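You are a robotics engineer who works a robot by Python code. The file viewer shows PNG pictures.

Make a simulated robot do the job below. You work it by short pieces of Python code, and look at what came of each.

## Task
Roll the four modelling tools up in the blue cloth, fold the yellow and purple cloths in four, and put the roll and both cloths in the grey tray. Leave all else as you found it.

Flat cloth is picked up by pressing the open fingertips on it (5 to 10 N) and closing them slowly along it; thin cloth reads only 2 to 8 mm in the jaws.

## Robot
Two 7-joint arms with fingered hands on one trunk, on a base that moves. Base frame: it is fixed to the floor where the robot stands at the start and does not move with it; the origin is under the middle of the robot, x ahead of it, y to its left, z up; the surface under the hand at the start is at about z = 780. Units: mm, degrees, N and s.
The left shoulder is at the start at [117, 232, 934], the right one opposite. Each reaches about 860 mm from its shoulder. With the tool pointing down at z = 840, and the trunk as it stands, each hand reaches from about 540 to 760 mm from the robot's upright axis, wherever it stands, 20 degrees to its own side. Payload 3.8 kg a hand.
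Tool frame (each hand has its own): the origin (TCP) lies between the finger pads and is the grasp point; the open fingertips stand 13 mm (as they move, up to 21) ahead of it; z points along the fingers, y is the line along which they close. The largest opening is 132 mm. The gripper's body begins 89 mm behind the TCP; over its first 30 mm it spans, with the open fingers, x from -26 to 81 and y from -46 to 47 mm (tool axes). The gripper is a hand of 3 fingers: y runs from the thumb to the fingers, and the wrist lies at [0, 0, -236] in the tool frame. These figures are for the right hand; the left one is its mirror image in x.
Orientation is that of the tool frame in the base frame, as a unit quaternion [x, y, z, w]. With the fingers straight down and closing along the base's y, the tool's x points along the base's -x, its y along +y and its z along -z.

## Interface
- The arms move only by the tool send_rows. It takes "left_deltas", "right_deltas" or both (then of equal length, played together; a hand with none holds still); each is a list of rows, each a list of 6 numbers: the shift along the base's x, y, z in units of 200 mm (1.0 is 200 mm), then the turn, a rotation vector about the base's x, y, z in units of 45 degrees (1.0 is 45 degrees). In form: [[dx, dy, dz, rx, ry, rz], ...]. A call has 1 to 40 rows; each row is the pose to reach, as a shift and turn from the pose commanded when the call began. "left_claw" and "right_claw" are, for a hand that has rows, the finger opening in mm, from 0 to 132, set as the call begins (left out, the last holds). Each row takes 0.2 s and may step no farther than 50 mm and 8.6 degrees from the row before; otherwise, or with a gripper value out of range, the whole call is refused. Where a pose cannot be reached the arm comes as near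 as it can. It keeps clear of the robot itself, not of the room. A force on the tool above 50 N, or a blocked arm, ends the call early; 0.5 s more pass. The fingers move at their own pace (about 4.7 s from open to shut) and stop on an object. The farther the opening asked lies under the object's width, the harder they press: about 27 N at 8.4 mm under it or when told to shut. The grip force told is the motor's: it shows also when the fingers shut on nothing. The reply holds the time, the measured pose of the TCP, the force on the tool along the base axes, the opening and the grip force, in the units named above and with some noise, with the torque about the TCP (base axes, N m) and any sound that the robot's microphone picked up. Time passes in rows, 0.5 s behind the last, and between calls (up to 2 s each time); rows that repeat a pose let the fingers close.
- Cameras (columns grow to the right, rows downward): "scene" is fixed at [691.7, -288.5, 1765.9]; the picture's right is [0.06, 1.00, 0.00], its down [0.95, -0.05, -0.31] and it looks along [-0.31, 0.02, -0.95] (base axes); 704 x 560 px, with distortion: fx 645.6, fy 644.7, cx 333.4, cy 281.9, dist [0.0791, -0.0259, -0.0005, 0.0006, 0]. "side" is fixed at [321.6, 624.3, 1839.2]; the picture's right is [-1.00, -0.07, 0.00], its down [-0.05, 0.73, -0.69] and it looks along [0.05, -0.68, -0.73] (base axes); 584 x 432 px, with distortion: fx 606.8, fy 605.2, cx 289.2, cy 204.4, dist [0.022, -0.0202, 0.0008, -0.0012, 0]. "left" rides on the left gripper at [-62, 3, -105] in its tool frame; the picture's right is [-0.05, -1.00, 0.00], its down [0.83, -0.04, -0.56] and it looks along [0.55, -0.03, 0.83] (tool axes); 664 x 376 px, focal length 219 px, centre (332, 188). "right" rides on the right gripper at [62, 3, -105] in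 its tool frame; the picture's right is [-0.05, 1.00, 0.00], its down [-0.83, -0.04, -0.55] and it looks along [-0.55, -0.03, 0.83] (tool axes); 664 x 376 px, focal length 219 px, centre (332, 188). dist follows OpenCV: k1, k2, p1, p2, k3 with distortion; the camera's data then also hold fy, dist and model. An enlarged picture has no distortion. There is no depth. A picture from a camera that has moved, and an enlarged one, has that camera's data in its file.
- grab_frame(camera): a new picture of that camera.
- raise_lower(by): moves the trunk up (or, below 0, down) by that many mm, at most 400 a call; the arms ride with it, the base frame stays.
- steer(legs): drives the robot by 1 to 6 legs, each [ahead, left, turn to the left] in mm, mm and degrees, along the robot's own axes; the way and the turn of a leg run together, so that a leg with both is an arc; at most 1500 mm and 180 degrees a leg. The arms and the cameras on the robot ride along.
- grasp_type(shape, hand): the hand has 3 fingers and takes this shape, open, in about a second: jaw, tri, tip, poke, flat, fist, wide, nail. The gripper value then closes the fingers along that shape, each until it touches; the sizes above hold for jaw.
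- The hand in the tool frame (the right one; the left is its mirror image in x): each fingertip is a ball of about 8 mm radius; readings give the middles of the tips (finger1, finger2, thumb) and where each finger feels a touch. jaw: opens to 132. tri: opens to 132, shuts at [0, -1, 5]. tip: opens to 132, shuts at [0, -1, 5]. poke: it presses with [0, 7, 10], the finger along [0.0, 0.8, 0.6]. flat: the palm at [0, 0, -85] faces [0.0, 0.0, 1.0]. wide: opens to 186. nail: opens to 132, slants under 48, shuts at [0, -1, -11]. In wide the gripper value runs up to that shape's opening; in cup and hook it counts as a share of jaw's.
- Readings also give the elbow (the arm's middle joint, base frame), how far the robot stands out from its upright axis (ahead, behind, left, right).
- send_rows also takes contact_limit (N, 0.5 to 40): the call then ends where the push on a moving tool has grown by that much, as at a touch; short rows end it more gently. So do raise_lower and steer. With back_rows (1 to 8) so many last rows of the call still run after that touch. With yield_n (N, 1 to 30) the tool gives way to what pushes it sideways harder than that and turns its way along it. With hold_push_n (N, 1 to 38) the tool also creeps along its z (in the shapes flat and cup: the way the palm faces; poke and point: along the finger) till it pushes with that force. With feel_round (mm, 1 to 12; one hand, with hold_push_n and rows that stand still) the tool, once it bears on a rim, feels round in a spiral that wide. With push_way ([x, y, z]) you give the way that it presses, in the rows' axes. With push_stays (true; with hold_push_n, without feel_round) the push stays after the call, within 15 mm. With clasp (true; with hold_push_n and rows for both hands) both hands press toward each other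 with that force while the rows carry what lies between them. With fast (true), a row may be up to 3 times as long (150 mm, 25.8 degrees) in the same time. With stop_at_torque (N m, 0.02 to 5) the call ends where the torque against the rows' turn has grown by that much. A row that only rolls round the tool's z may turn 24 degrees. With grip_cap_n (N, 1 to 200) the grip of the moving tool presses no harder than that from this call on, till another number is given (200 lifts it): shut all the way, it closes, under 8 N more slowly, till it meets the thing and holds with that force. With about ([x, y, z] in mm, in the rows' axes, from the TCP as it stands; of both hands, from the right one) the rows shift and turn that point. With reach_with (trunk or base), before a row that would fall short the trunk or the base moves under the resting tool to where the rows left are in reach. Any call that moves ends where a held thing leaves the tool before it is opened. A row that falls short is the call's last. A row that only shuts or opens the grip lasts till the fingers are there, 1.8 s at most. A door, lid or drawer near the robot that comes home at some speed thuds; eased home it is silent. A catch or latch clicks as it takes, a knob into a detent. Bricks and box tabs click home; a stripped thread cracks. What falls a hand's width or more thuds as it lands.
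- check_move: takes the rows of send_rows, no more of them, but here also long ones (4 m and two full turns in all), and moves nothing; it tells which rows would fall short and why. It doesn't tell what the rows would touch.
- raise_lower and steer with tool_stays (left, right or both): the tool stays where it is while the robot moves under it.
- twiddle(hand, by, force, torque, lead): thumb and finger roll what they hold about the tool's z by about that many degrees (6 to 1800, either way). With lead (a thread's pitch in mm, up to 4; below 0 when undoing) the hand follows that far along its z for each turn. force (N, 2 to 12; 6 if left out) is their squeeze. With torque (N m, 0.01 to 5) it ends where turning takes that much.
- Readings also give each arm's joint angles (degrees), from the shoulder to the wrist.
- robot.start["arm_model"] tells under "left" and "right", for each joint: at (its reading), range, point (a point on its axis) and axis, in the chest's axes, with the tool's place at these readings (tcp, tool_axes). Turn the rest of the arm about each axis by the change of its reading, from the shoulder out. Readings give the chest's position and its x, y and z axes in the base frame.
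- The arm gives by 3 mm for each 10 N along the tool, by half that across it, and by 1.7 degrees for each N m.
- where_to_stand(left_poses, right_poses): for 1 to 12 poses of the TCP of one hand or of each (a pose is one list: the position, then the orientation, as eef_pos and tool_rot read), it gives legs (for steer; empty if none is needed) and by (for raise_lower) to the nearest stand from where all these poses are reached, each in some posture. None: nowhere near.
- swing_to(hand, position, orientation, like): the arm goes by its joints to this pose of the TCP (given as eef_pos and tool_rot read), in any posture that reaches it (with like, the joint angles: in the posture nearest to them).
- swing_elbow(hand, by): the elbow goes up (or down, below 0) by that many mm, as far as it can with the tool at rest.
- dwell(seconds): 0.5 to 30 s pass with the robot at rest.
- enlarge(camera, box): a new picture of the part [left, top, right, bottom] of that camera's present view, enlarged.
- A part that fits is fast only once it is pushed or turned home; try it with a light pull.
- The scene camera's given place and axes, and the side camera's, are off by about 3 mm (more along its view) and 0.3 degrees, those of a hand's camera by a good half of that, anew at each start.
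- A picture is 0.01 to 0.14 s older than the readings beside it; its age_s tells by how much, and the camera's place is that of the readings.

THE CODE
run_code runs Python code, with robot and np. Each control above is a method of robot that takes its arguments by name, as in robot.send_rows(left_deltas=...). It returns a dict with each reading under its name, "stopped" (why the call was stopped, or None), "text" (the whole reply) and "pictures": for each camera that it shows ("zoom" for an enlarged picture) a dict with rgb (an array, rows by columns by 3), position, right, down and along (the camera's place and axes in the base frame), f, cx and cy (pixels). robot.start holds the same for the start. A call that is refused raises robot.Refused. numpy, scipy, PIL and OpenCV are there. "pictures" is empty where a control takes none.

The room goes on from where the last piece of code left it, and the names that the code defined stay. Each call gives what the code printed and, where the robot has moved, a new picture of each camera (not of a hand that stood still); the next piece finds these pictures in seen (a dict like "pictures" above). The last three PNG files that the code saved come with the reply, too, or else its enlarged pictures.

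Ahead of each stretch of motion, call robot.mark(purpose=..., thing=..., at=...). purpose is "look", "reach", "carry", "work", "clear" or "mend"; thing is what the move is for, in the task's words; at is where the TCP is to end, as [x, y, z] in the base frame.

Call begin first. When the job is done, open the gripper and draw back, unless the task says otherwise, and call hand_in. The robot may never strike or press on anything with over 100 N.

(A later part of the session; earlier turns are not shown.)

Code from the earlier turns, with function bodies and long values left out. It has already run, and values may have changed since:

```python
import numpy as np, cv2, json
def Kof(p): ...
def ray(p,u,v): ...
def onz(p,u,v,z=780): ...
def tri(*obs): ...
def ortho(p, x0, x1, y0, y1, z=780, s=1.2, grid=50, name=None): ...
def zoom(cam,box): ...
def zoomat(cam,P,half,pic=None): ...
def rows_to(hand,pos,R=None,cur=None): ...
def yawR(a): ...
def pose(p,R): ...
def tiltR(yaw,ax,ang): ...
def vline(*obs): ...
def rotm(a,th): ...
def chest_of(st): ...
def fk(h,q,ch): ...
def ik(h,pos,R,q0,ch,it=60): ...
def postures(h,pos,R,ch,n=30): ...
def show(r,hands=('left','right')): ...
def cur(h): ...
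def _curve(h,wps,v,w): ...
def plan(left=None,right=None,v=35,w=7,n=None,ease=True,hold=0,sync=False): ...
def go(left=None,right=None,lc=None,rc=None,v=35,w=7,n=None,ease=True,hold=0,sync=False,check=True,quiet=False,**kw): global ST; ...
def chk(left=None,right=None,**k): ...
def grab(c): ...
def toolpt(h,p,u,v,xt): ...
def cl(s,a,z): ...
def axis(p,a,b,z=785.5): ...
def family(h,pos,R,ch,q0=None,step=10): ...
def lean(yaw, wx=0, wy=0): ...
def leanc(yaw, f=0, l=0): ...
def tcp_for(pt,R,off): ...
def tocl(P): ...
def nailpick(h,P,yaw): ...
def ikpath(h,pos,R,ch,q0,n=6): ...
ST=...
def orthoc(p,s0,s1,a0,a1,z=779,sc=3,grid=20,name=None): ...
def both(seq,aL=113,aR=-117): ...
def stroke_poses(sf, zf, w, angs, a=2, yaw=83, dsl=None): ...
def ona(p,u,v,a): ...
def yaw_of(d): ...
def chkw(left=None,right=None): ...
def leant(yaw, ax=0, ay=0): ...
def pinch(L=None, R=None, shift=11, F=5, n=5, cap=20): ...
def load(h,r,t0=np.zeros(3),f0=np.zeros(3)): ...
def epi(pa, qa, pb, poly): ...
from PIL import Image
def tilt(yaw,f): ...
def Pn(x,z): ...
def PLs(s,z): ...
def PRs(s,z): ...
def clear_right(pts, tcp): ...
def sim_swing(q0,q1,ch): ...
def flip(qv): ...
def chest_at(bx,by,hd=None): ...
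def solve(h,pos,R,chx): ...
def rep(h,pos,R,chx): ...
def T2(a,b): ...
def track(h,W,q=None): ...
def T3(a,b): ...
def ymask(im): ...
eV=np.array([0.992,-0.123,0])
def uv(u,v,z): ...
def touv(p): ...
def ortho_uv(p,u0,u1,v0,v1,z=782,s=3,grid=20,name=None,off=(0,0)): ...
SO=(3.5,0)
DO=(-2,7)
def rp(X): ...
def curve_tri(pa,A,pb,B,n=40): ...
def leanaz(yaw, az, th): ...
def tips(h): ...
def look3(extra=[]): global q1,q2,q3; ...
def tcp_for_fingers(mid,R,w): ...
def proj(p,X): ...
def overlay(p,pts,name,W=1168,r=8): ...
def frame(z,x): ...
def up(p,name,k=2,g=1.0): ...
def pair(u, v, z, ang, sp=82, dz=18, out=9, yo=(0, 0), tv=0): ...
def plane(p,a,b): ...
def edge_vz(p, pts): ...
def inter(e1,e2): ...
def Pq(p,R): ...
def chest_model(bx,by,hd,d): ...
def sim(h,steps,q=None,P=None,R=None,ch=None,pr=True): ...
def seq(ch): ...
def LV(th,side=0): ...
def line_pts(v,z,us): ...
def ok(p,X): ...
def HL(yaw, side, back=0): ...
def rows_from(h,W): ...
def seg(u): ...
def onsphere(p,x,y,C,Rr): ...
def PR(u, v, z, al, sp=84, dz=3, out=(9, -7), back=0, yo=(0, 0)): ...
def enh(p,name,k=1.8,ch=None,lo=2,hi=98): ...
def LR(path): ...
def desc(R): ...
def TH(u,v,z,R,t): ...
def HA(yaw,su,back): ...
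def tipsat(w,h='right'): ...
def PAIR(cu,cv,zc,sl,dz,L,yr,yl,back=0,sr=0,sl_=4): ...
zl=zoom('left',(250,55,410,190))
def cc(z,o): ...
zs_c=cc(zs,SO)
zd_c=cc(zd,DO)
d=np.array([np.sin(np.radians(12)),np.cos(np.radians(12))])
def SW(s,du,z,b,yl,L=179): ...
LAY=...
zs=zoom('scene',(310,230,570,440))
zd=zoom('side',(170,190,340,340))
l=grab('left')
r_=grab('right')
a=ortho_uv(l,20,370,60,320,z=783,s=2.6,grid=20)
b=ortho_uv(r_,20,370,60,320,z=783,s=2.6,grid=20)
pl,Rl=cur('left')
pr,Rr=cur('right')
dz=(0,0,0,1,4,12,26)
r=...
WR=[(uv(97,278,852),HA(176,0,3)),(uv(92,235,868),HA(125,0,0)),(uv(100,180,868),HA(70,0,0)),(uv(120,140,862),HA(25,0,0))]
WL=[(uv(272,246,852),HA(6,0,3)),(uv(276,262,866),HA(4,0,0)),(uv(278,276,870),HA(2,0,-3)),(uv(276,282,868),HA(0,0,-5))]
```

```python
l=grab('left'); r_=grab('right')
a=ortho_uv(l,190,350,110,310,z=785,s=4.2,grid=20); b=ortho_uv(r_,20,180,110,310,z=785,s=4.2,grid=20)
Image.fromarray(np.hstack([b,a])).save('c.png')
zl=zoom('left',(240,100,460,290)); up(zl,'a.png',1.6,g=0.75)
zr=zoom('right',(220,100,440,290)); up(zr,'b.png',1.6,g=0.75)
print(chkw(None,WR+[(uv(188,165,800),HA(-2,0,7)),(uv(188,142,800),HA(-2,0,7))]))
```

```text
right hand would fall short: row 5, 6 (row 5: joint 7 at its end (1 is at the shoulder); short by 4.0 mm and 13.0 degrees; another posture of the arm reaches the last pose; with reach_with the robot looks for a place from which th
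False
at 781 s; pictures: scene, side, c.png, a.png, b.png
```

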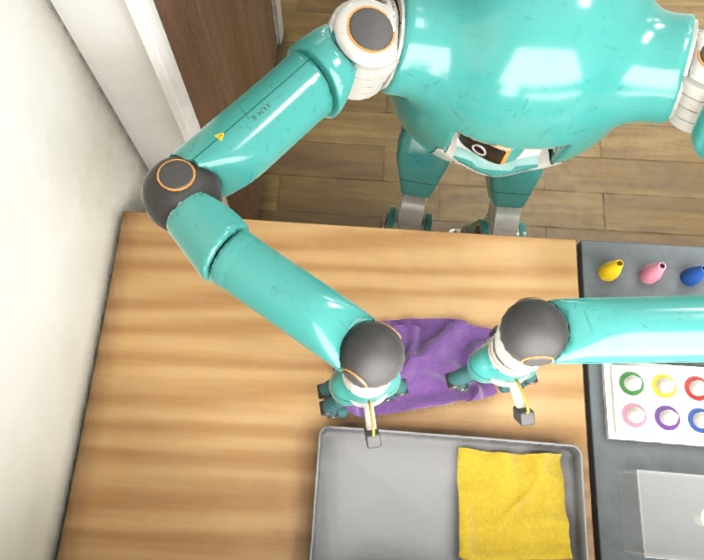

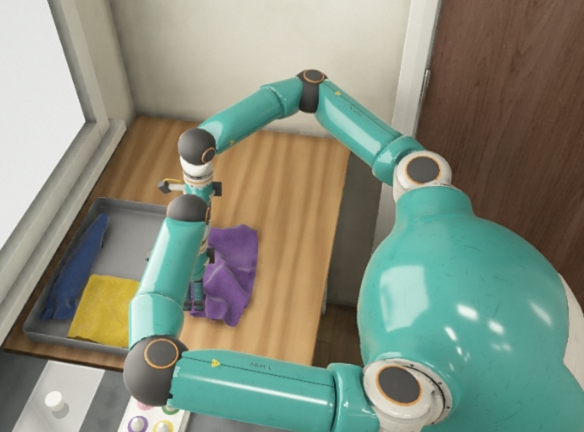

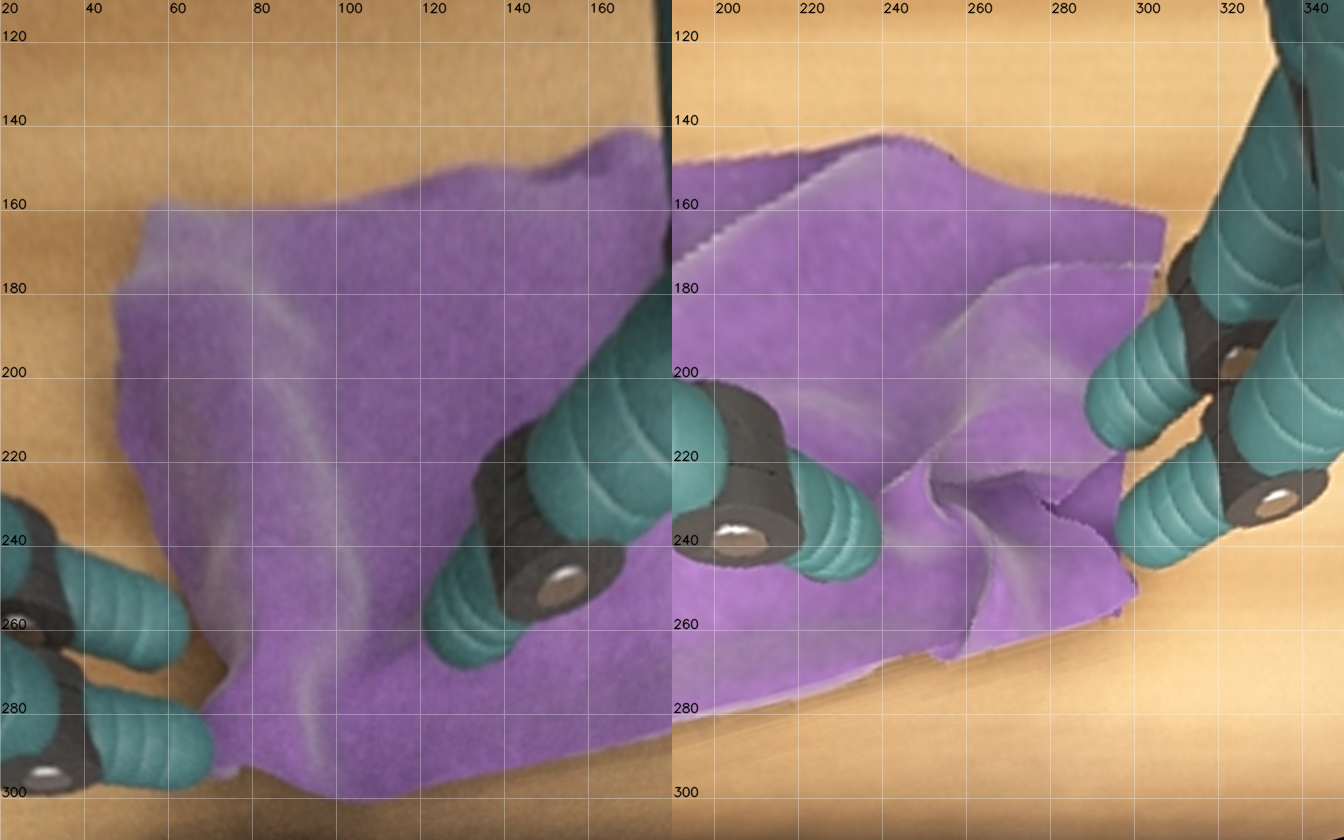

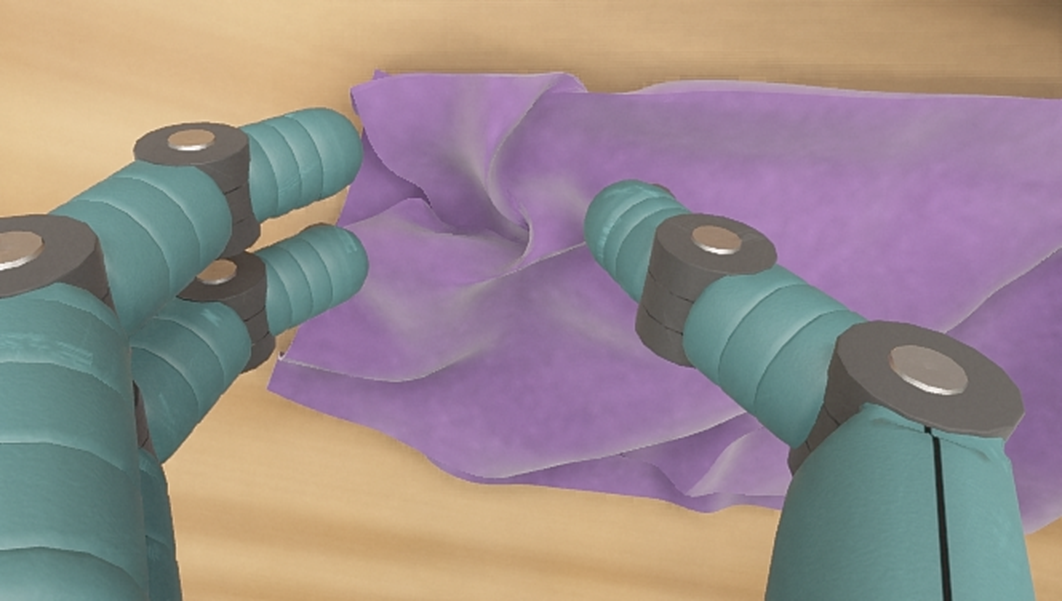

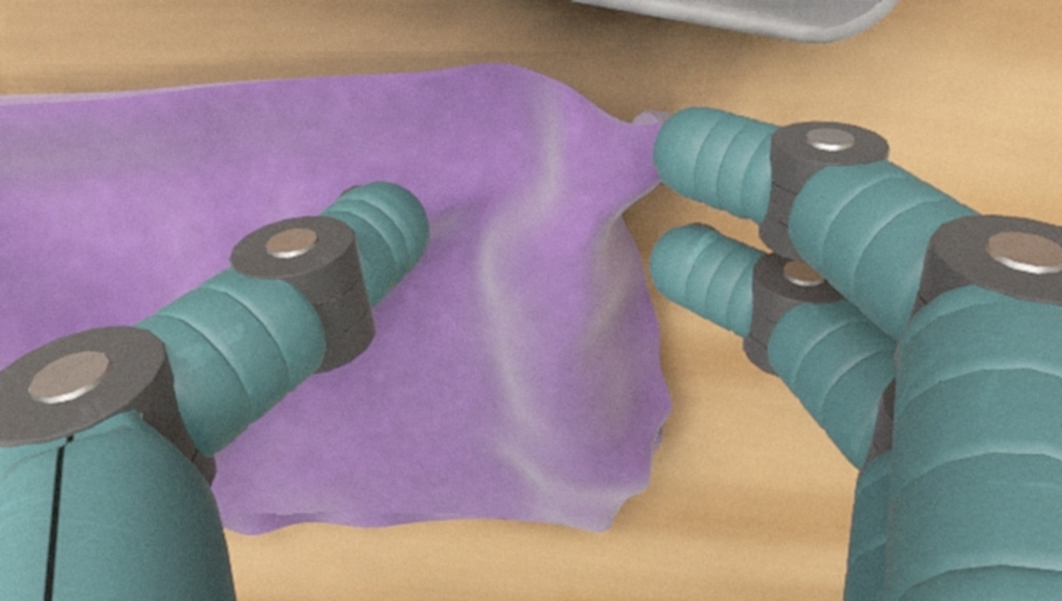

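```python
gl=(np.array(ST['left_fingertips'][0])+np.array(ST['left_fingertips'][1]))/2
gr=(np.array(ST['right_fingertips'][0])+np.array(ST['right_fingertips'][1]))/2
RL_=HA(5,16,0); RR_=HA(183,-16,0)
WL=[TH(287,240,812,RL_,gl),TH(284,240,793,RL_,gl)]; WR=[TH(74,276,812,RR_,gr),TH(76,276,794,RR_,gr)]
for h,W in(('left',WL),('right',WR)):
    p,R=W[-1]; print([(touv(p+R.apply(t)).round().tolist(),round((p+R.apply(t))[2])) for t in ST[h+'_fingertips']])
track('right',WR+[TH(50,281,790,RR_,gr),TH(62,176,790,RR_,gr),TH(36,178,790,RR_,gr)])
robot.mark(purpose='reach',thing='purple cloth',at=WL[-1][0].tolist())
r=go(WL,WR,v=14,w=7,sync=True)
WL=[TH(284+a*0.98,240-a*0.2,z,RL_,gl) for a,z in[(0,790),(0,788.5),(2,788),(6,788),(11,788),(16,788),(21,788),(25,788),(27,788)]]
WR=[TH(76-a*0.98,276+a*0.2,z,RR_,gr) for a,z in[(0,791),(0,789.5),(2,789),(6,789),(10,789),(15,789),(19,789),(23,789),(25,789)]]
robot.mark(purpose='work',thing='purple cloth',at=WL[-1][0].tolist())
r=robot.send_rows(left_deltas=rows_from('left',WL),right_deltas=rows_from('right',WR),hold_push_n=3); ST.update(r); show(r)
l=grab('left'); r_=grab('right')
a=ortho_uv(l,190,350,110,310,z=785,s=4.2,grid=20); b=ortho_uv(r_,20,180,110,310,z=785,s=4.2,grid=20)
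Image.fromarray(np.hstack([b,a])).save('c.png')
zs=zoom('scene',(310,230,570,440)); ortho_uv(zs,20,370,40,330,z=783,s=3,grid=20,name='b.png',off=SO)
zd=zoom('side',(170,190,340,340)); up(zd,'a.png',1.6,g=0.8)
```

```text
[([286.0, 251.0], 792), ([281.0, 229.0], 794), ([231.0, 252.0], 810)]
[([78.0, 288.0], 795), ([74.0, 264.0], 793), ([129.0, 266.0], 811)]
r [ 560. -240.  825.] err 0.0 [109, 74, -66, 100, -75, 81, -52] elb [ 311. -480. 1032.] clr 121
r [ 560. -238.  807.] err 0.0 [107, 73, -67, 101, -76, 79, -52] elb [ 312. -480. 1025.] clr 121
r [ 562. -264.  803.] err 0.1 [106, 75, -67, 99, -75, 79, -56] elb [ 301. -488. 1025.] clr 111
r [ 460. -239.  803.] err 0.0 [103, 87, -65, 124, -75, 73, -43] elb [ 243. -518. 1043.] clr 64
r [ 458. -265.  803.] err 0.1 [101, 91, -65, 123, -73, 73, -49] elb [ 224. -524. 1049.] clr 48
t 782.7 stopped None
left pos [554.7, -76.7, 805.5] z [-0.04 -0.27 -0.96] y [-0.09  0.96 -0.27] w 39.2 gf 0.0 F [-0.4, -0.2, -0.6] elb [527.0, 285.2, 1046.0] q [122, 51, -79, 102, -81, 71, 3]
right pos [560.6, -238.0, 806.5] z [ 0.04  0.28 -0.96] y [ 0.06 -0.96 -0.27] w 40.0 gf 0.2 F [-0.5, 0.4, -0.6] elb [311.0, -481.1, 1028.0] q [108, 73, -68, 101, -76, 78, -52]
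  >> ["left joints allow a turn about the tool's z of: [170.0, -170.0]", "right joints allow a turn about the tool's z of: [230.0, -120.0]", 'stops so far: 2']
t 785.0 stopped None
left pos [553.1, -52.9, 799.3] z [-0.02 -0.28 -0.96] y [-0.1   0.96 -0.27] w 37.8 gf 0.0 F [-0.5, -2.5, 7.6] elb [522.9, 308.1, 1043.9] q [120, 55, -79, 106, -83, 70, 4]
right pos [562.7, -259.8, 801.7] z [ 0.04  0.27 -0.96] y [ 0.06 -0.96 -0.27] w 39.2 gf 0.1 F [-0.2, 2.5, 7.4] elb [302.8, -487.0, 1026.1] q [107, 75, -68, 99, -75, 79, -56]
at 785 s; pictures: scene, right, left, side, c.png, b.png, a.png
```

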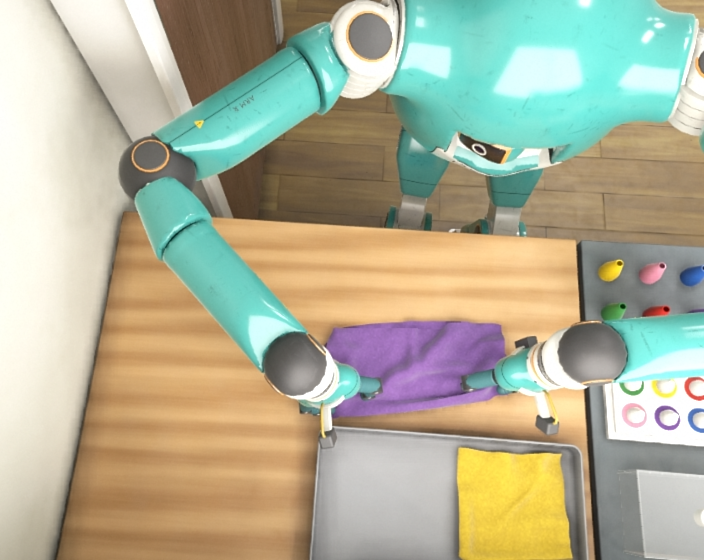

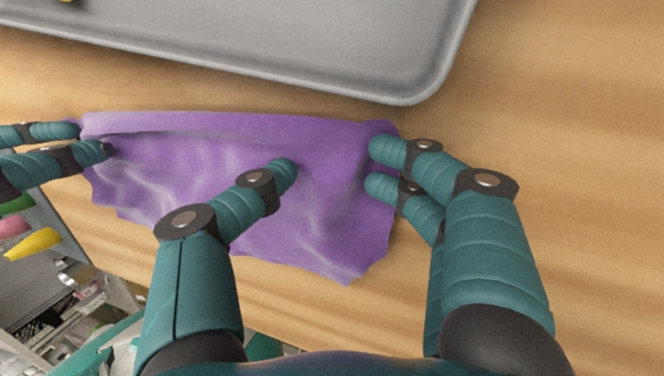

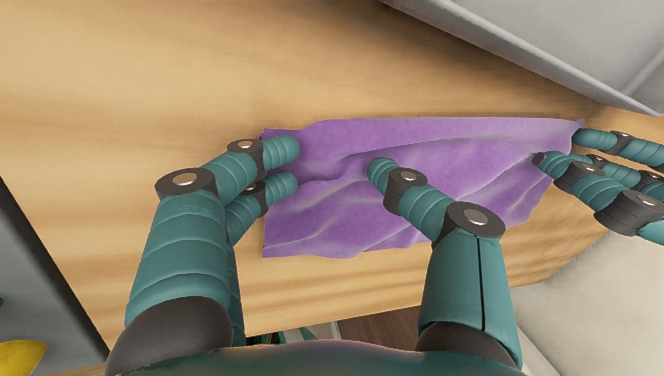

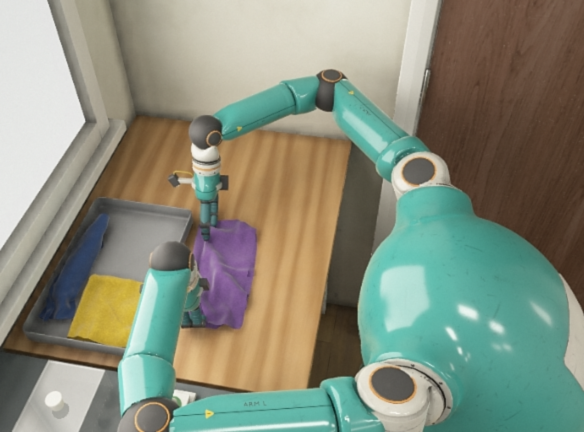

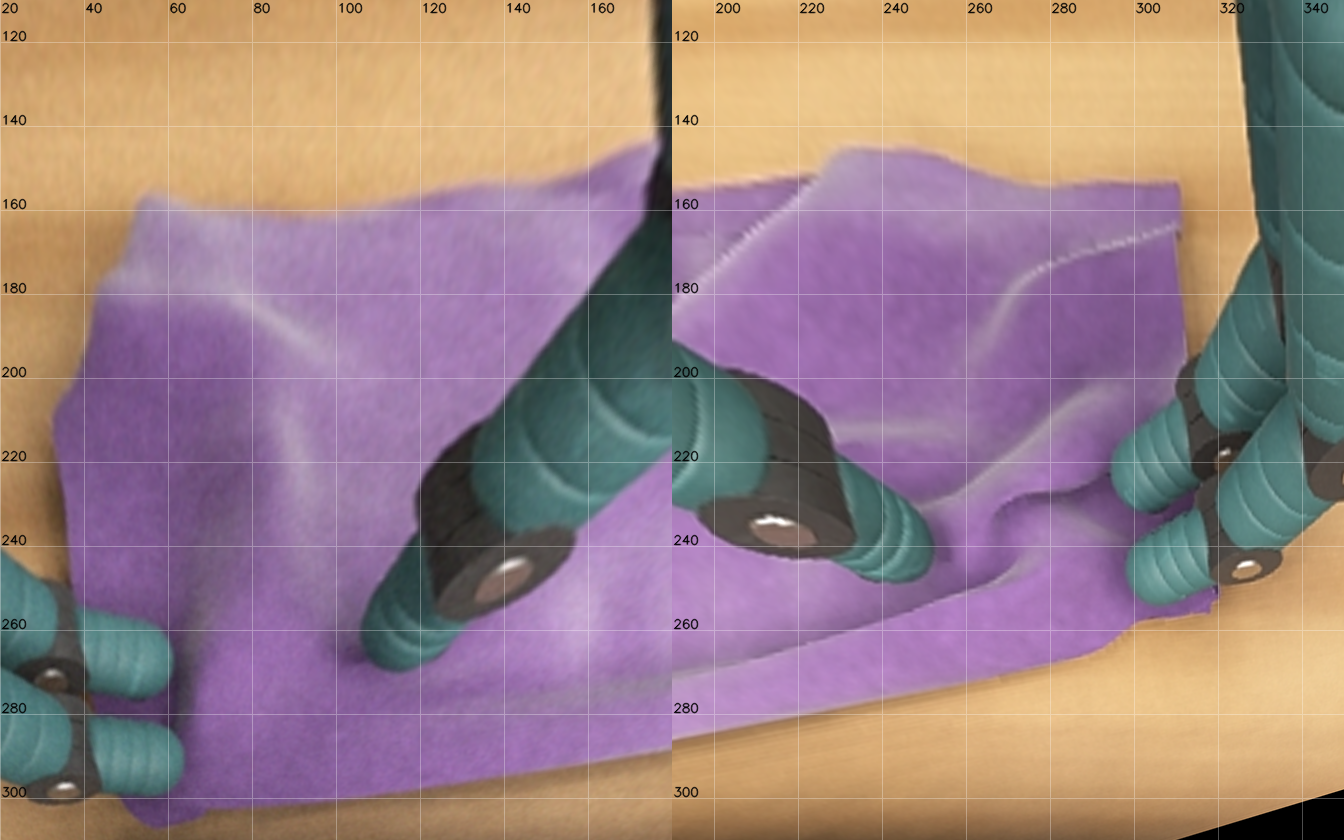

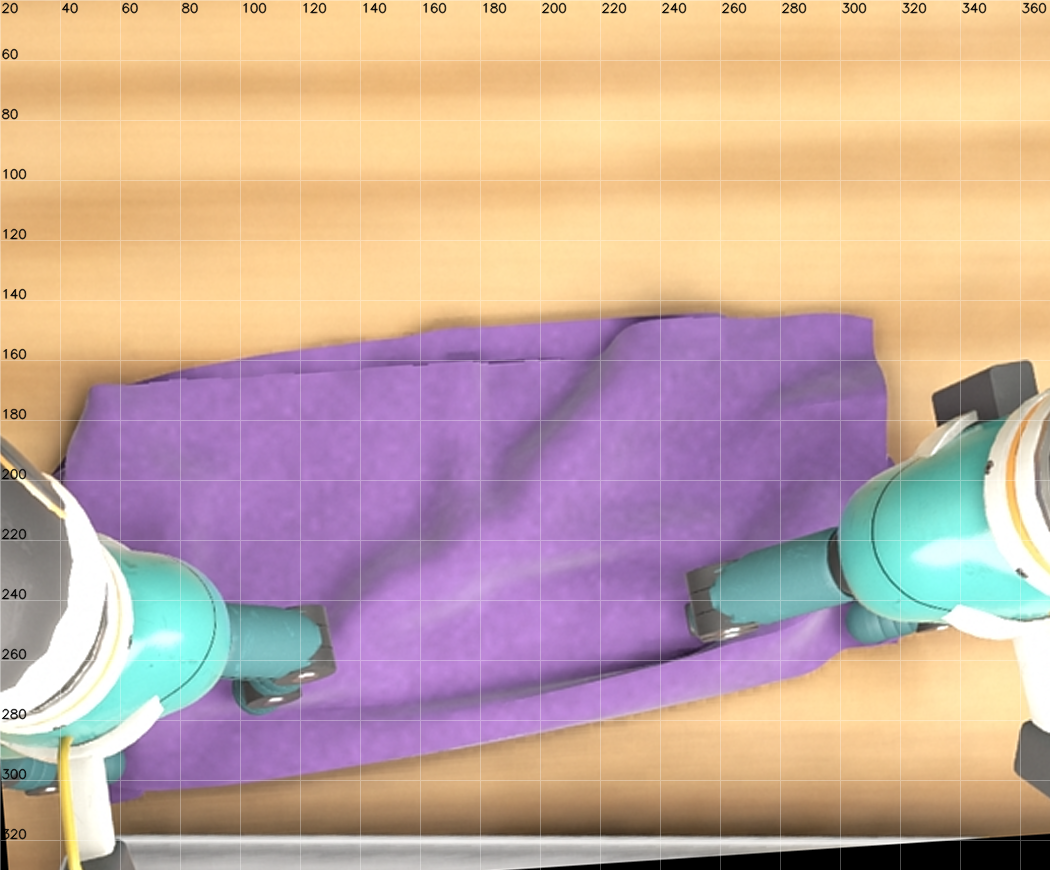

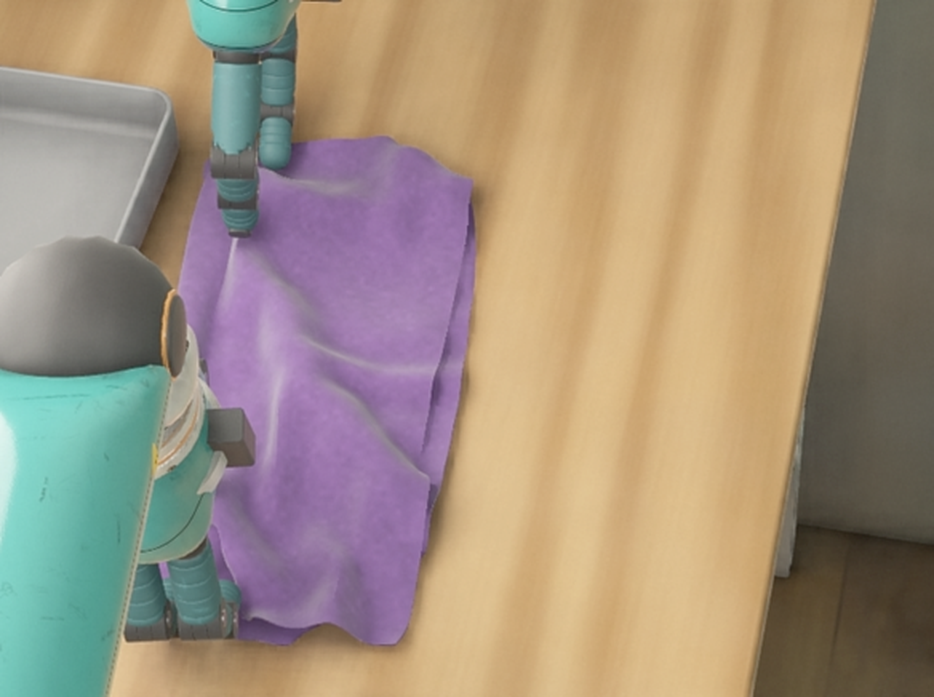

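```python
ps=grab('scene'); pd=grab('side')
ortho_uv(ps,0,420,40,380,z=784,s=3,grid=20,name='o1.png',off=SO)
ortho_uv(pd,0,420,40,380,z=784,s=3,grid=20,name='o2.png',off=DO)
```

```text
at 785 s; pictures: o1.png, o2.png
```

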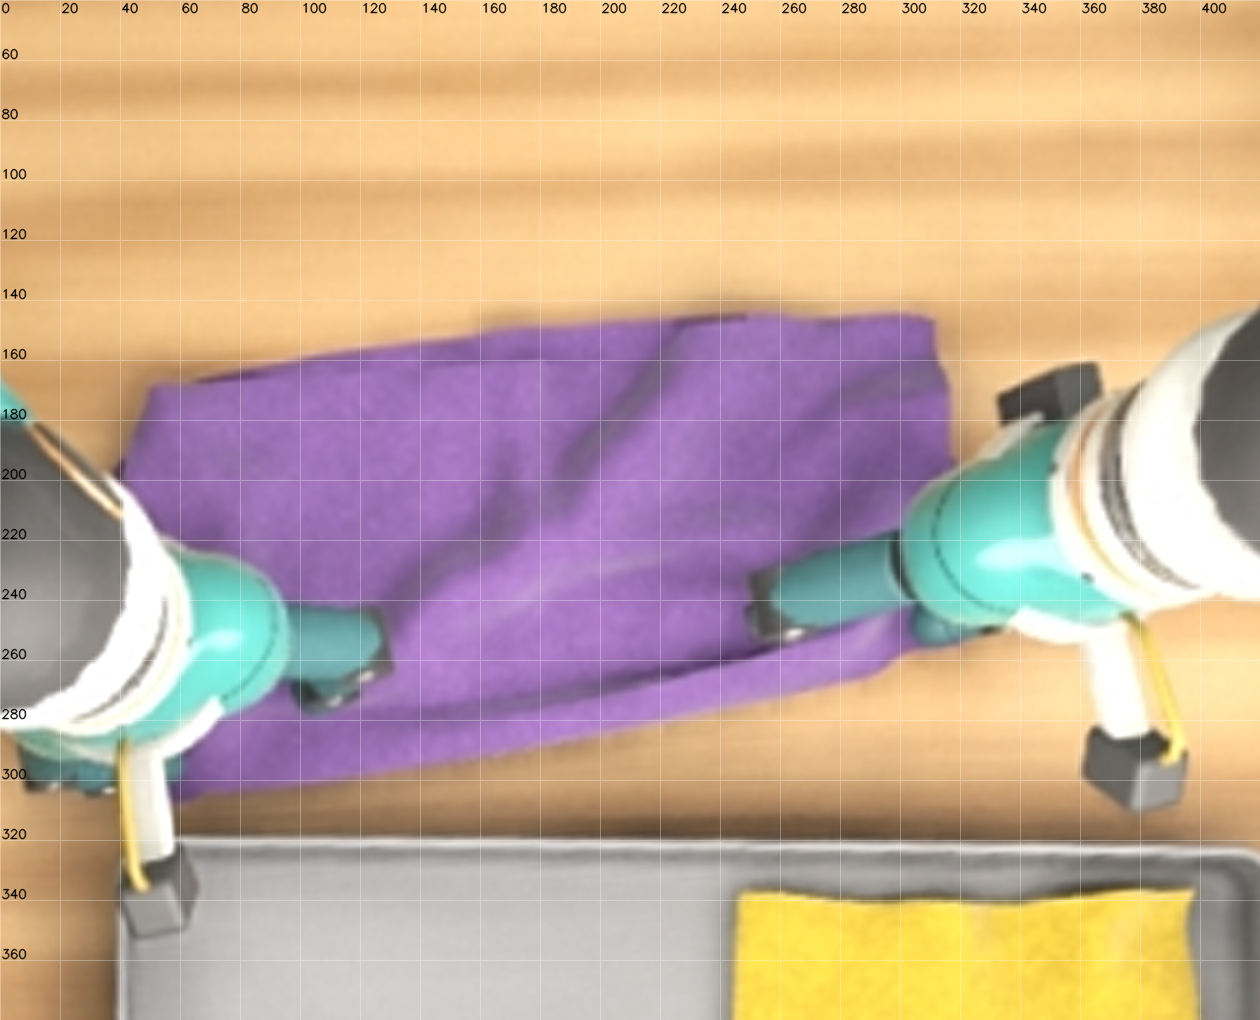

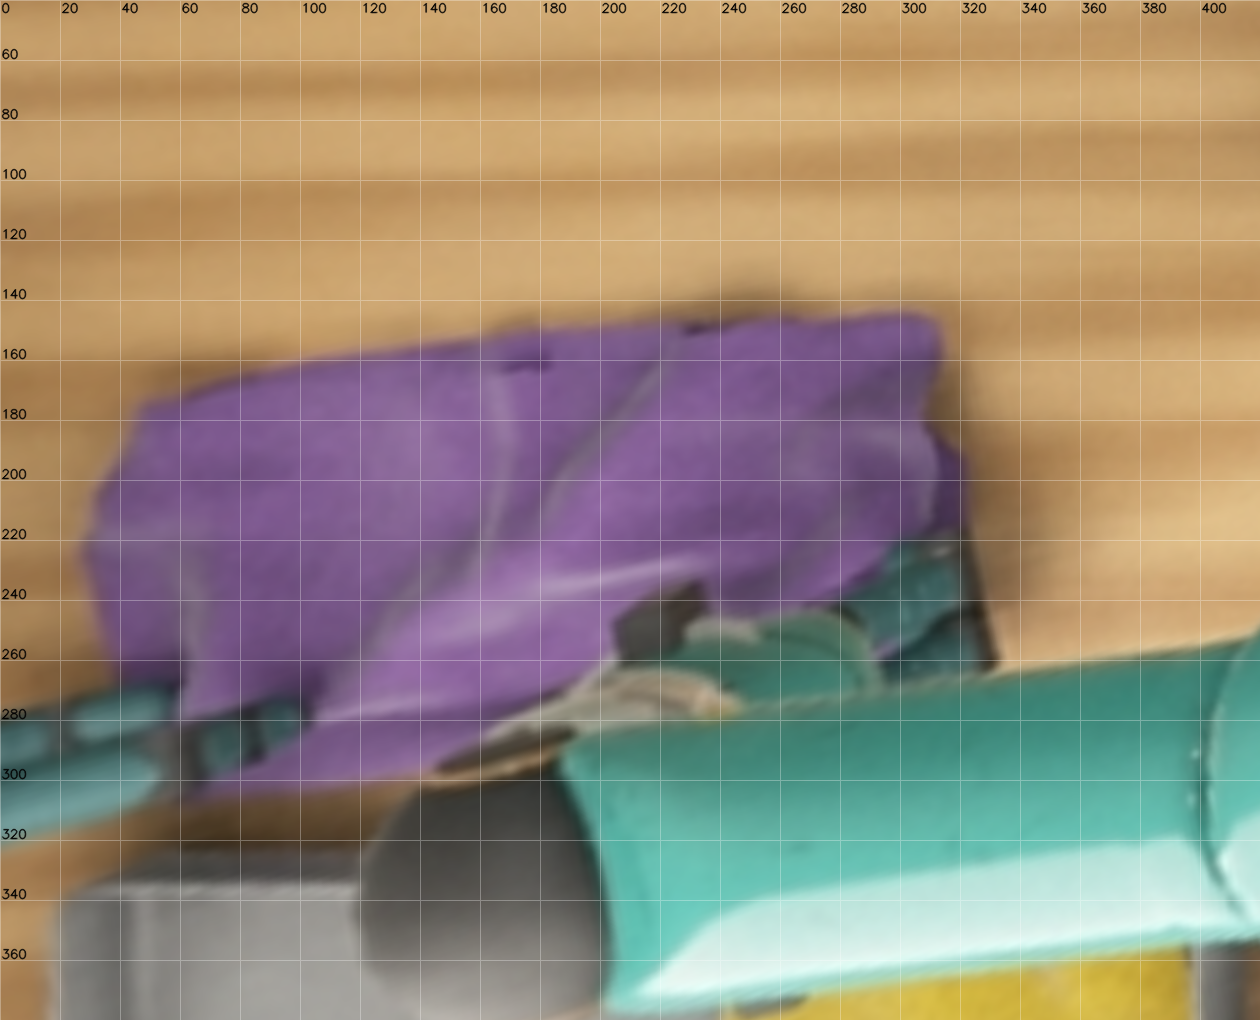

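```python
pl=grab('left'); pr=grab('right')
up(pl,'l.png',2,0.8); up(pr,'r.png',2,0.8); up(ps,'s.png',2)
show(ST)
for h in ('left','right'):
    print(h,[np.round(touv(t),1) for t in tips(h)] if isinstance(tips(h),(list,tuple,np.ndarray)) else tips(h))
print(gl,gr)
```

```text
t 785.0 stopped None
left pos [553.1, -52.9, 799.3] z [-0.02 -0.28 -0.96] y [-0.1   0.96 -0.27] w 37.8 gf 0.0 F [-0.5, -2.5, 7.6] elb [522.9, 308.1, 1043.9] q [120, 55, -79, 106, -83, 70, 4]
right pos [562.7, -259.8, 801.7] z [ 0.04  0.27 -0.96] y [ 0.06 -0.96 -0.27] w 39.2 gf 0.1 F [-0.2, 2.5, 7.4] elb [302.8, -487.0, 1026.1] q [107, 75, -68, 99, -75, 79, -56]
left [array([308.7, 247.5]), array([304.1, 222.9]), array([254.4, 247.3])]
right [array([ 56. , 292.9]), array([ 53.9, 269.3]), array([107.1, 270.4])]
[ 0.05 27.8   5.35] [-0.1  27.35  5.45]
at 785 s; pictures: l.png, r.png, s.png
```

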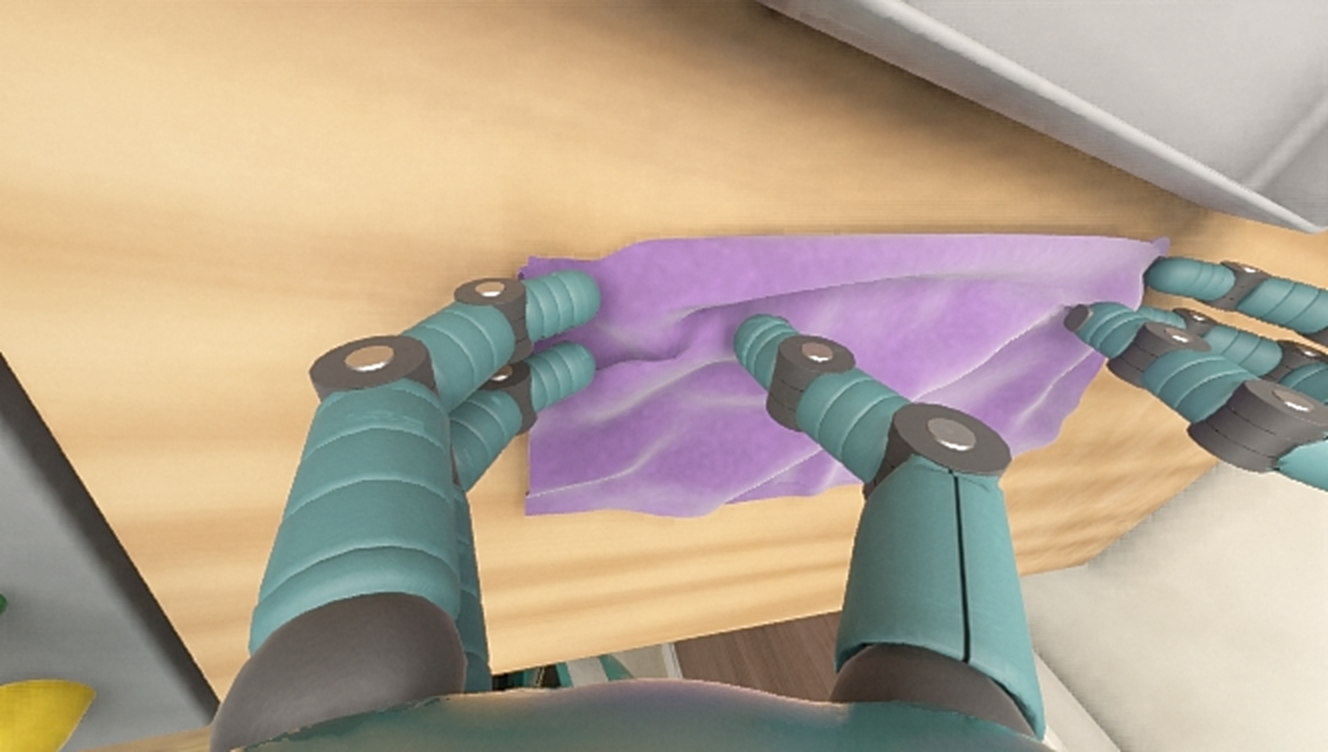

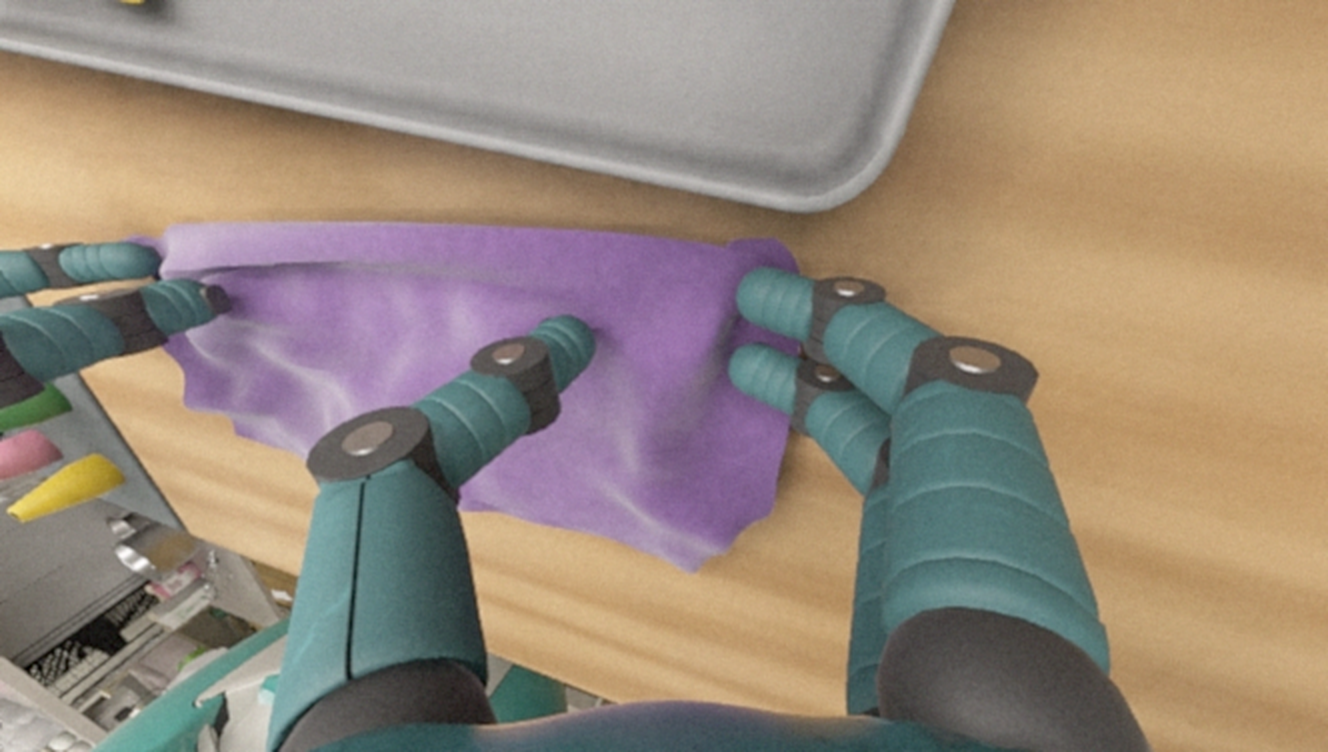

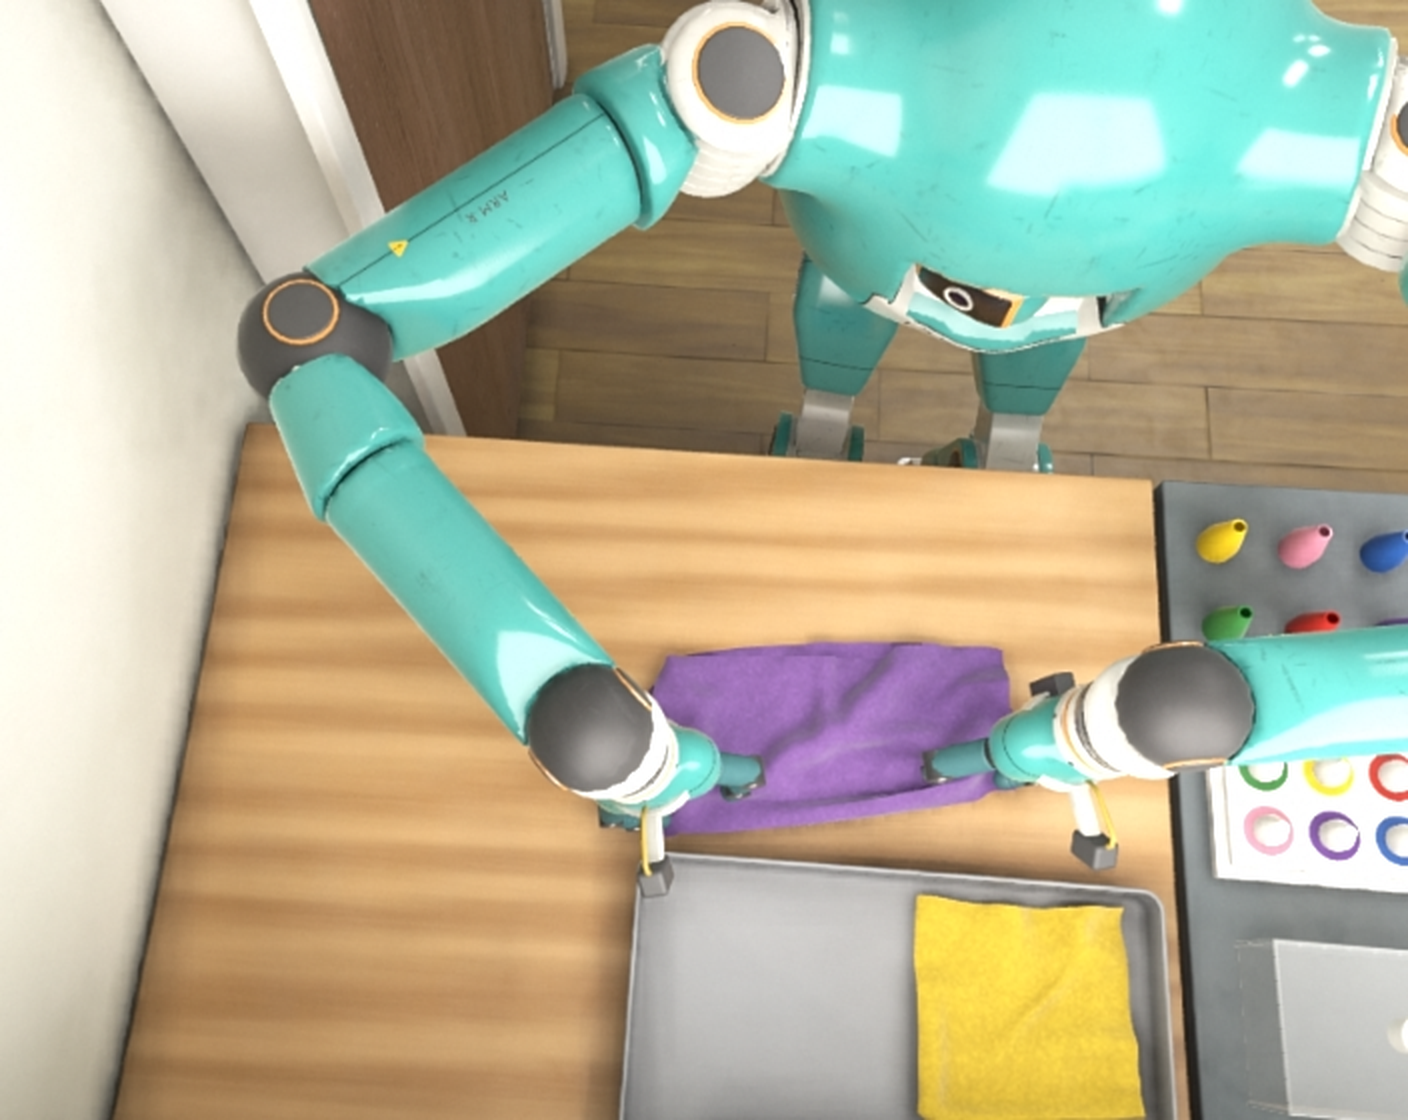

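```python
print('B: left near, turning CCW')
WL=[(uv(285,235,850),HA(10,10,0)),(uv(260,200,860),HA(60,5,0)),(uv(230,175,860),HA(120,3,3)),(uv(195,165,840),HA(170,0,6)),(uv(182,168,797),HA(180,0,6)),(uv(182,168,797),HA(186,0,6))]
track('left',WL)
print('B: right far')
WR=[(uv(90,275,845),HA(183,-10,0)),(uv(150,265,845),HA(184,-3,-4)),(uv(185,262,797),HA(184,0,-6))]
track('right',WR)
print('A: right near')
WR=[(uv(97,278,852),HA(176,-10,0)),(uv(92,235,868),HA(125,0,0)),(uv(100,180,868),HA(70,0,0)),(uv(120,140,862),HA(25,0,3)),(uv(180,160,800),HA(14,0,5)),(uv(180,160,800),HA(8,0,5))]
track('right',WR)
print(robot.start['arm_model']['left'] if False else [j['range'] for j in robot.start['arm_model']['left']['joints']] if 'joints' in robot.start['arm_model']['left'] else robot.start['arm_model']['left'].keys())
```

```text
B: left near, turning CCW
l [547. -50. 850.] err 0.0 [127, 53, -78, 103, -77, 80, 9] elb [ 521.  288. 1079.] 
l [509. -71. 860.] err 0.0 [135, 47, -83, 104, -74, 81, 66] elb [ 517.  249. 1108.] 
l [481. -97. 860.] err 0.0 [142, 41, -89, 105, -73, 77, 133] elb [ 505.  210. 1139.] 
l [ 467. -131.  840.] err 0.2 [169, 24, -122, 101, -46, 50, 171] elb [ 407.  117. 1243.] 
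l [ 468. -144.  797.] err 2.3 [170, 15, -131, 97, -34, 42, 172] elb [ 390.   73. 1230.] 
l [ 468. -144.  797.] err 5.7 [170, 14, -133, 95, -29, 42, 172] elb [ 388.   69. 1228.] 
B: right far
r [ 563. -249.  845.] err 0.0 [114, 72, -68, 99, -76, 87, -50] elb [ 321. -470. 1048.] clr 131
r [ 560. -188.  845.] err 0.0 [120, 60, -71, 95, -77, 94, -41] elb [ 371. -419. 1053.] clr 176
r [ 562. -153.  797.] err 0.0 [118, 52, -75, 93, -81, 92, -38] elb [ 396. -387. 1031.] clr 198
A: right near
r [ 567. -242.  852.] err 0.0 [115, 71, -68, 98, -76, 88, -42] elb [ 327. -465. 1052.] clr 136
r [ 523. -242.  868.] err 0.0 [123, 72, -73, 107, -77, 94, 18] elb [ 323. -462. 1079.] clr 135
r [ 470. -227.  868.] err 0.0 [126, 77, -76, 120, -74, 91, 81] elb [ 302. -474. 1093.] clr 118
r [ 433. -202.  862.] err 0.0 [129, 77, -78, 131, -75, 86, 136] elb [ 297. -473. 1105.] clr 115
r [ 460. -145.  800.] err 0.0 [125, 63, -84, 127, -87, 81, 157] elb [ 358. -427. 1077.] clr 167
r [ 460. -145.  800.] err 0.0 [126, 63, -84, 127, -87, 81, 163] elb [ 358. -427. 1078.] clr 167
dict_keys(['at', 'range', 'point', 'axis', 'slides', 'tcp', 'tool_axes'])
at 785 s; pictures: none, as the robot has not moved
```

```python
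T=tipsat(39); th=T[2]
for yaw,su,bk in [(83,0,-16),(83,8,-18),(110,10,-16),(128,14,-14),(60,0,-18),(100,14,-22)]:
    R=HA(yaw,su,bk)
    zs=[round(float(R.apply(t)[2]),1) for t in T]
    print('---',yaw,su,bk,'tip z rel',zs)
    W=[(uv(90,268,840),HA(175,-10,0)),(uv(85,225,850),HA((175+yaw)/2,0,-6)),TH(62,182,815,R,th),TH(60,178,788,R,th),TH(24,160,788,R,th)]
    track('right',W)
```

```text
--- 83 0 -16 tip z rel [2.8, 2.9, -11.9]
r [ 556. -248.  840.] err 0.0 [114, 73, -69, 101, -76, 86, -41] elb [ 317. -473. 1048.] clr 127
r [ 513. -247.  850.] err 0.0 [120, 71, -74, 105, -74, 95, 12] elb [ 326. -462. 1069.] clr 137
r [ 442. -262.  827.] err 0.0 [119, 78, -79, 113, -67, 94, 58] elb [ 297. -483. 1070.] clr 111
r [ 437. -263.  800.] err 0.1 [117, 78, -80, 114, -69, 91, 58] elb [ 296. -486. 1060.] clr 109
r [ 415. -297.  800.] err 0.2 [115, 85, -80, 118, -69, 91, 54] elb [ 261. -505. 1065.] clr 80
--- 83 8 -18 tip z rel [5.5, 2.2, -12.7]
r [ 556. -248.  840.] err 0.0 [114, 73, -69, 101, -76, 86, -41] elb [ 317. -473. 1048.] clr 127
r [ 513. -247.  850.] err 0.0 [120, 71, -74, 105, -74, 95, 12] elb [ 326. -462. 1069.] clr 137
r [ 442. -261.  828.] err 0.0 [122, 72, -82, 111, -68, 100, 62] elb [ 323. -463. 1072.] clr 135
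r [ 438. -262.  801.] err 0.1 [119, 72, -83, 112, -71, 97, 63] elb [ 323. -466. 1061.] clr 134
r [ 416. -296.  801.] err 0.2 [118, 79, -83, 117, -71, 97, 60] elb [ 290. -489. 1065.] clr 104
--- 110 10 -16 tip z rel [4.6, 3.9, -13.1]
r [ 556. -248.  840.] err 0.0 [114, 73, -69, 101, -76, 86, -41] elb [ 317. -473. 1048.] clr 127
r [ 513. -247.  850.] err 0.0 [120, 71, -73, 105, -74, 96, -1] elb [ 326. -462. 1067.] clr 137
r [ 443. -273.  828.] err 0.0 [121, 73, -80, 112, -71, 102, 36] elb [ 318. -468. 1069.] clr 130
r [ 439. -275.  801.] err 0.1 [118, 73, -81, 114, -74, 99, 36] elb [ 318. -471. 1058.] clr 129
r [ 417. -308.  801.] err 0.2 [117, 80, -81, 118, -74, 99, 33] elb [ 284. -493. 1063.] clr 99
--- 128 14 -14 tip z rel [4.7, 4.7, -13.6]
r [ 556. -248.  840.] err 0.0 [114, 73, -69, 101, -76, 86, -41] elb [ 317. -473. 1048.] clr 127
r [ 513. -247.  850.] err 0.0 [119, 71, -73, 105, -74, 96, -10] elb [ 327. -462. 1065.] clr 137
r [ 447. -280.  829.] err 0.0 [121, 72, -80, 113, -74, 104, 19] elb [ 324. -464. 1068.] clr 135
r [ 443. -282.  802.] err 0.1 [118, 72, -81, 114, -77, 102, 20] elb [ 323. -467. 1057.] clr 133
r [ 421. -315.  802.] err 0.2 [117, 79, -81, 119, -78, 101, 17] elb [ 290. -490. 1062.] clr 104
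--- 60 0 -18 tip z rel [4.6, 1.7, -12.1]
r [ 556. -248.  840.] err 0.0 [114, 73, -69, 101, -76, 86, -41] elb [ 317. -473. 1048.] clr 127
r [ 513. -247.  850.] err 0.0 [121, 71, -75, 105, -74, 95, 23] elb [ 326. -461. 1071.] clr 137
r [ 445. -251.  827.] err 0.0 [121, 75, -81, 111, -65, 95, 81] elb [ 310. -474. 1072.] clr 122
r [ 441. -253.  800.] err 0.1 [118, 75, -83, 112, -67, 92, 81] elb [ 309. -477. 1062.] clr 121
r [ 419. -286.  800.] err 0.2 [117, 82, -83, 116, -68, 92, 78] elb [ 275. -498. 1066.] clr 92
--- 100 14 -22 tip z rel [8.7, 5.9, -15.8]
r [ 556. -248.  840.] err 0.0 [114, 73, -69, 101, -76, 86, -41] elb [ 317. -473. 1048.] clr 127
r [ 513. -247.  850.] err 0.0 [120, 71, -74, 105, -74, 96, 3] elb [ 326. -462. 1068.] clr 137
r [ 444. -268.  831.] err 0.0 [122, 68, -83, 106, -68, 107, 46] elb [ 341. -448. 1069.] clr 150
r [ 439. -269.  804.] err 0.1 [120, 68, -84, 108, -70, 104, 46] elb [ 341. -450. 1057.] clr 149
r [ 417. -303.  804.] err 0.2 [119, 75, -84, 113, -71, 104, 44] elb [ 311. -476. 1061.] clr 122
at 785 s; pictures: none, as the robot has not moved
```

```python
Rr=HA(75,8,-18); Rl=HA(4,16,12)
print([round(float(Rr.apply(t)[2]),1) for t in T],[round(float(Rl.apply(t)[2]),1) for t in T])
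# which left finger is the near one
f_near=min(T[:2],key=lambda t:Rl.apply(t)@eV); print(f_near)
pL,RL0=cur('left'); pR,RR0=cur('right')
WL=[(pL+[0,0,22],RL0),(uv(278,215,836),HA(5,16,5)),TH(301,160,818,Rl,f_near),TH(301,156,806,Rl,f_near)]
WR=[(pR+[0,0,24],RR0),(uv(85,240,846),HA(150,-6,-4)),(uv(72,175,842),HA(95,5,-14)),TH(61,178,806,Rr,th)]
track('right',WR)
if chkw(WL,WR):
    robot.mark(purpose='reach',thing='purple cloth',at=[float(x) for x in WR[-1][0]])
    r=go(WL,WR,sync=True)
    ps=grab('scene'); pd=grab('side')
    ortho_uv(ps,-20,400,60,340,z=784,s=3,grid=20,name='o1.png',off=SO)
    ortho_uv(pd,-20,400,60,340,z=784,s=3,grid=20,name='o2.png',off=DO)
```

```text
[5.4, 1.1, -12.1] [-15.0, -11.5, 4.6]
[12.  27.8  5. ]
r [ 563. -260.  826.] err 0.0 [109, 75, -67, 99, -74, 81, -55] elb [ 302. -486. 1036.] clr 113
r [ 528. -249.  846.] err 0.0 [117, 73, -71, 103, -74, 91, -13] elb [ 316. -472. 1059.] clr 127
r [ 461. -254.  842.] err 0.0 [122, 72, -79, 110, -69, 99, 49] elb [ 321. -464. 1076.] clr 133
r [ 439. -257.  818.] err 0.0 [122, 72, -83, 112, -69, 99, 71] elb [ 324. -463. 1071.] clr 136
every row is in reach
t 789.4 stopped None
left pos [482.9, -47.4, 816.8] z [ 0.16 -0.29 -0.94] y [-0.04  0.95 -0.3 ] w 39.6 gf 0.1 F [-0.5, 0.0, -0.5] elb [519.9, 309.0, 1068.0] q [125, 56, -80, 129, -98, 72, 28]
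right pos [437.9, -259.2, 814.4] z [-0.32 -0.09 -0.94] y [-0.92  0.28  0.29] w 40.3 gf 0.0 F [-0.3, 0.6, -0.5] elb [324.0, -465.0, 1066.9] q [121, 72, -83, 112, -69, 99, 71]
  >> ["left joints allow a turn about the tool's z of: [200.0, -150.0]", "right joints allow a turn about the tool's z of: [100.0, -240.0]", 'stops so far: 2']
at 789 s; pictures: scene, right, left, side, o1.png, o2.png
```

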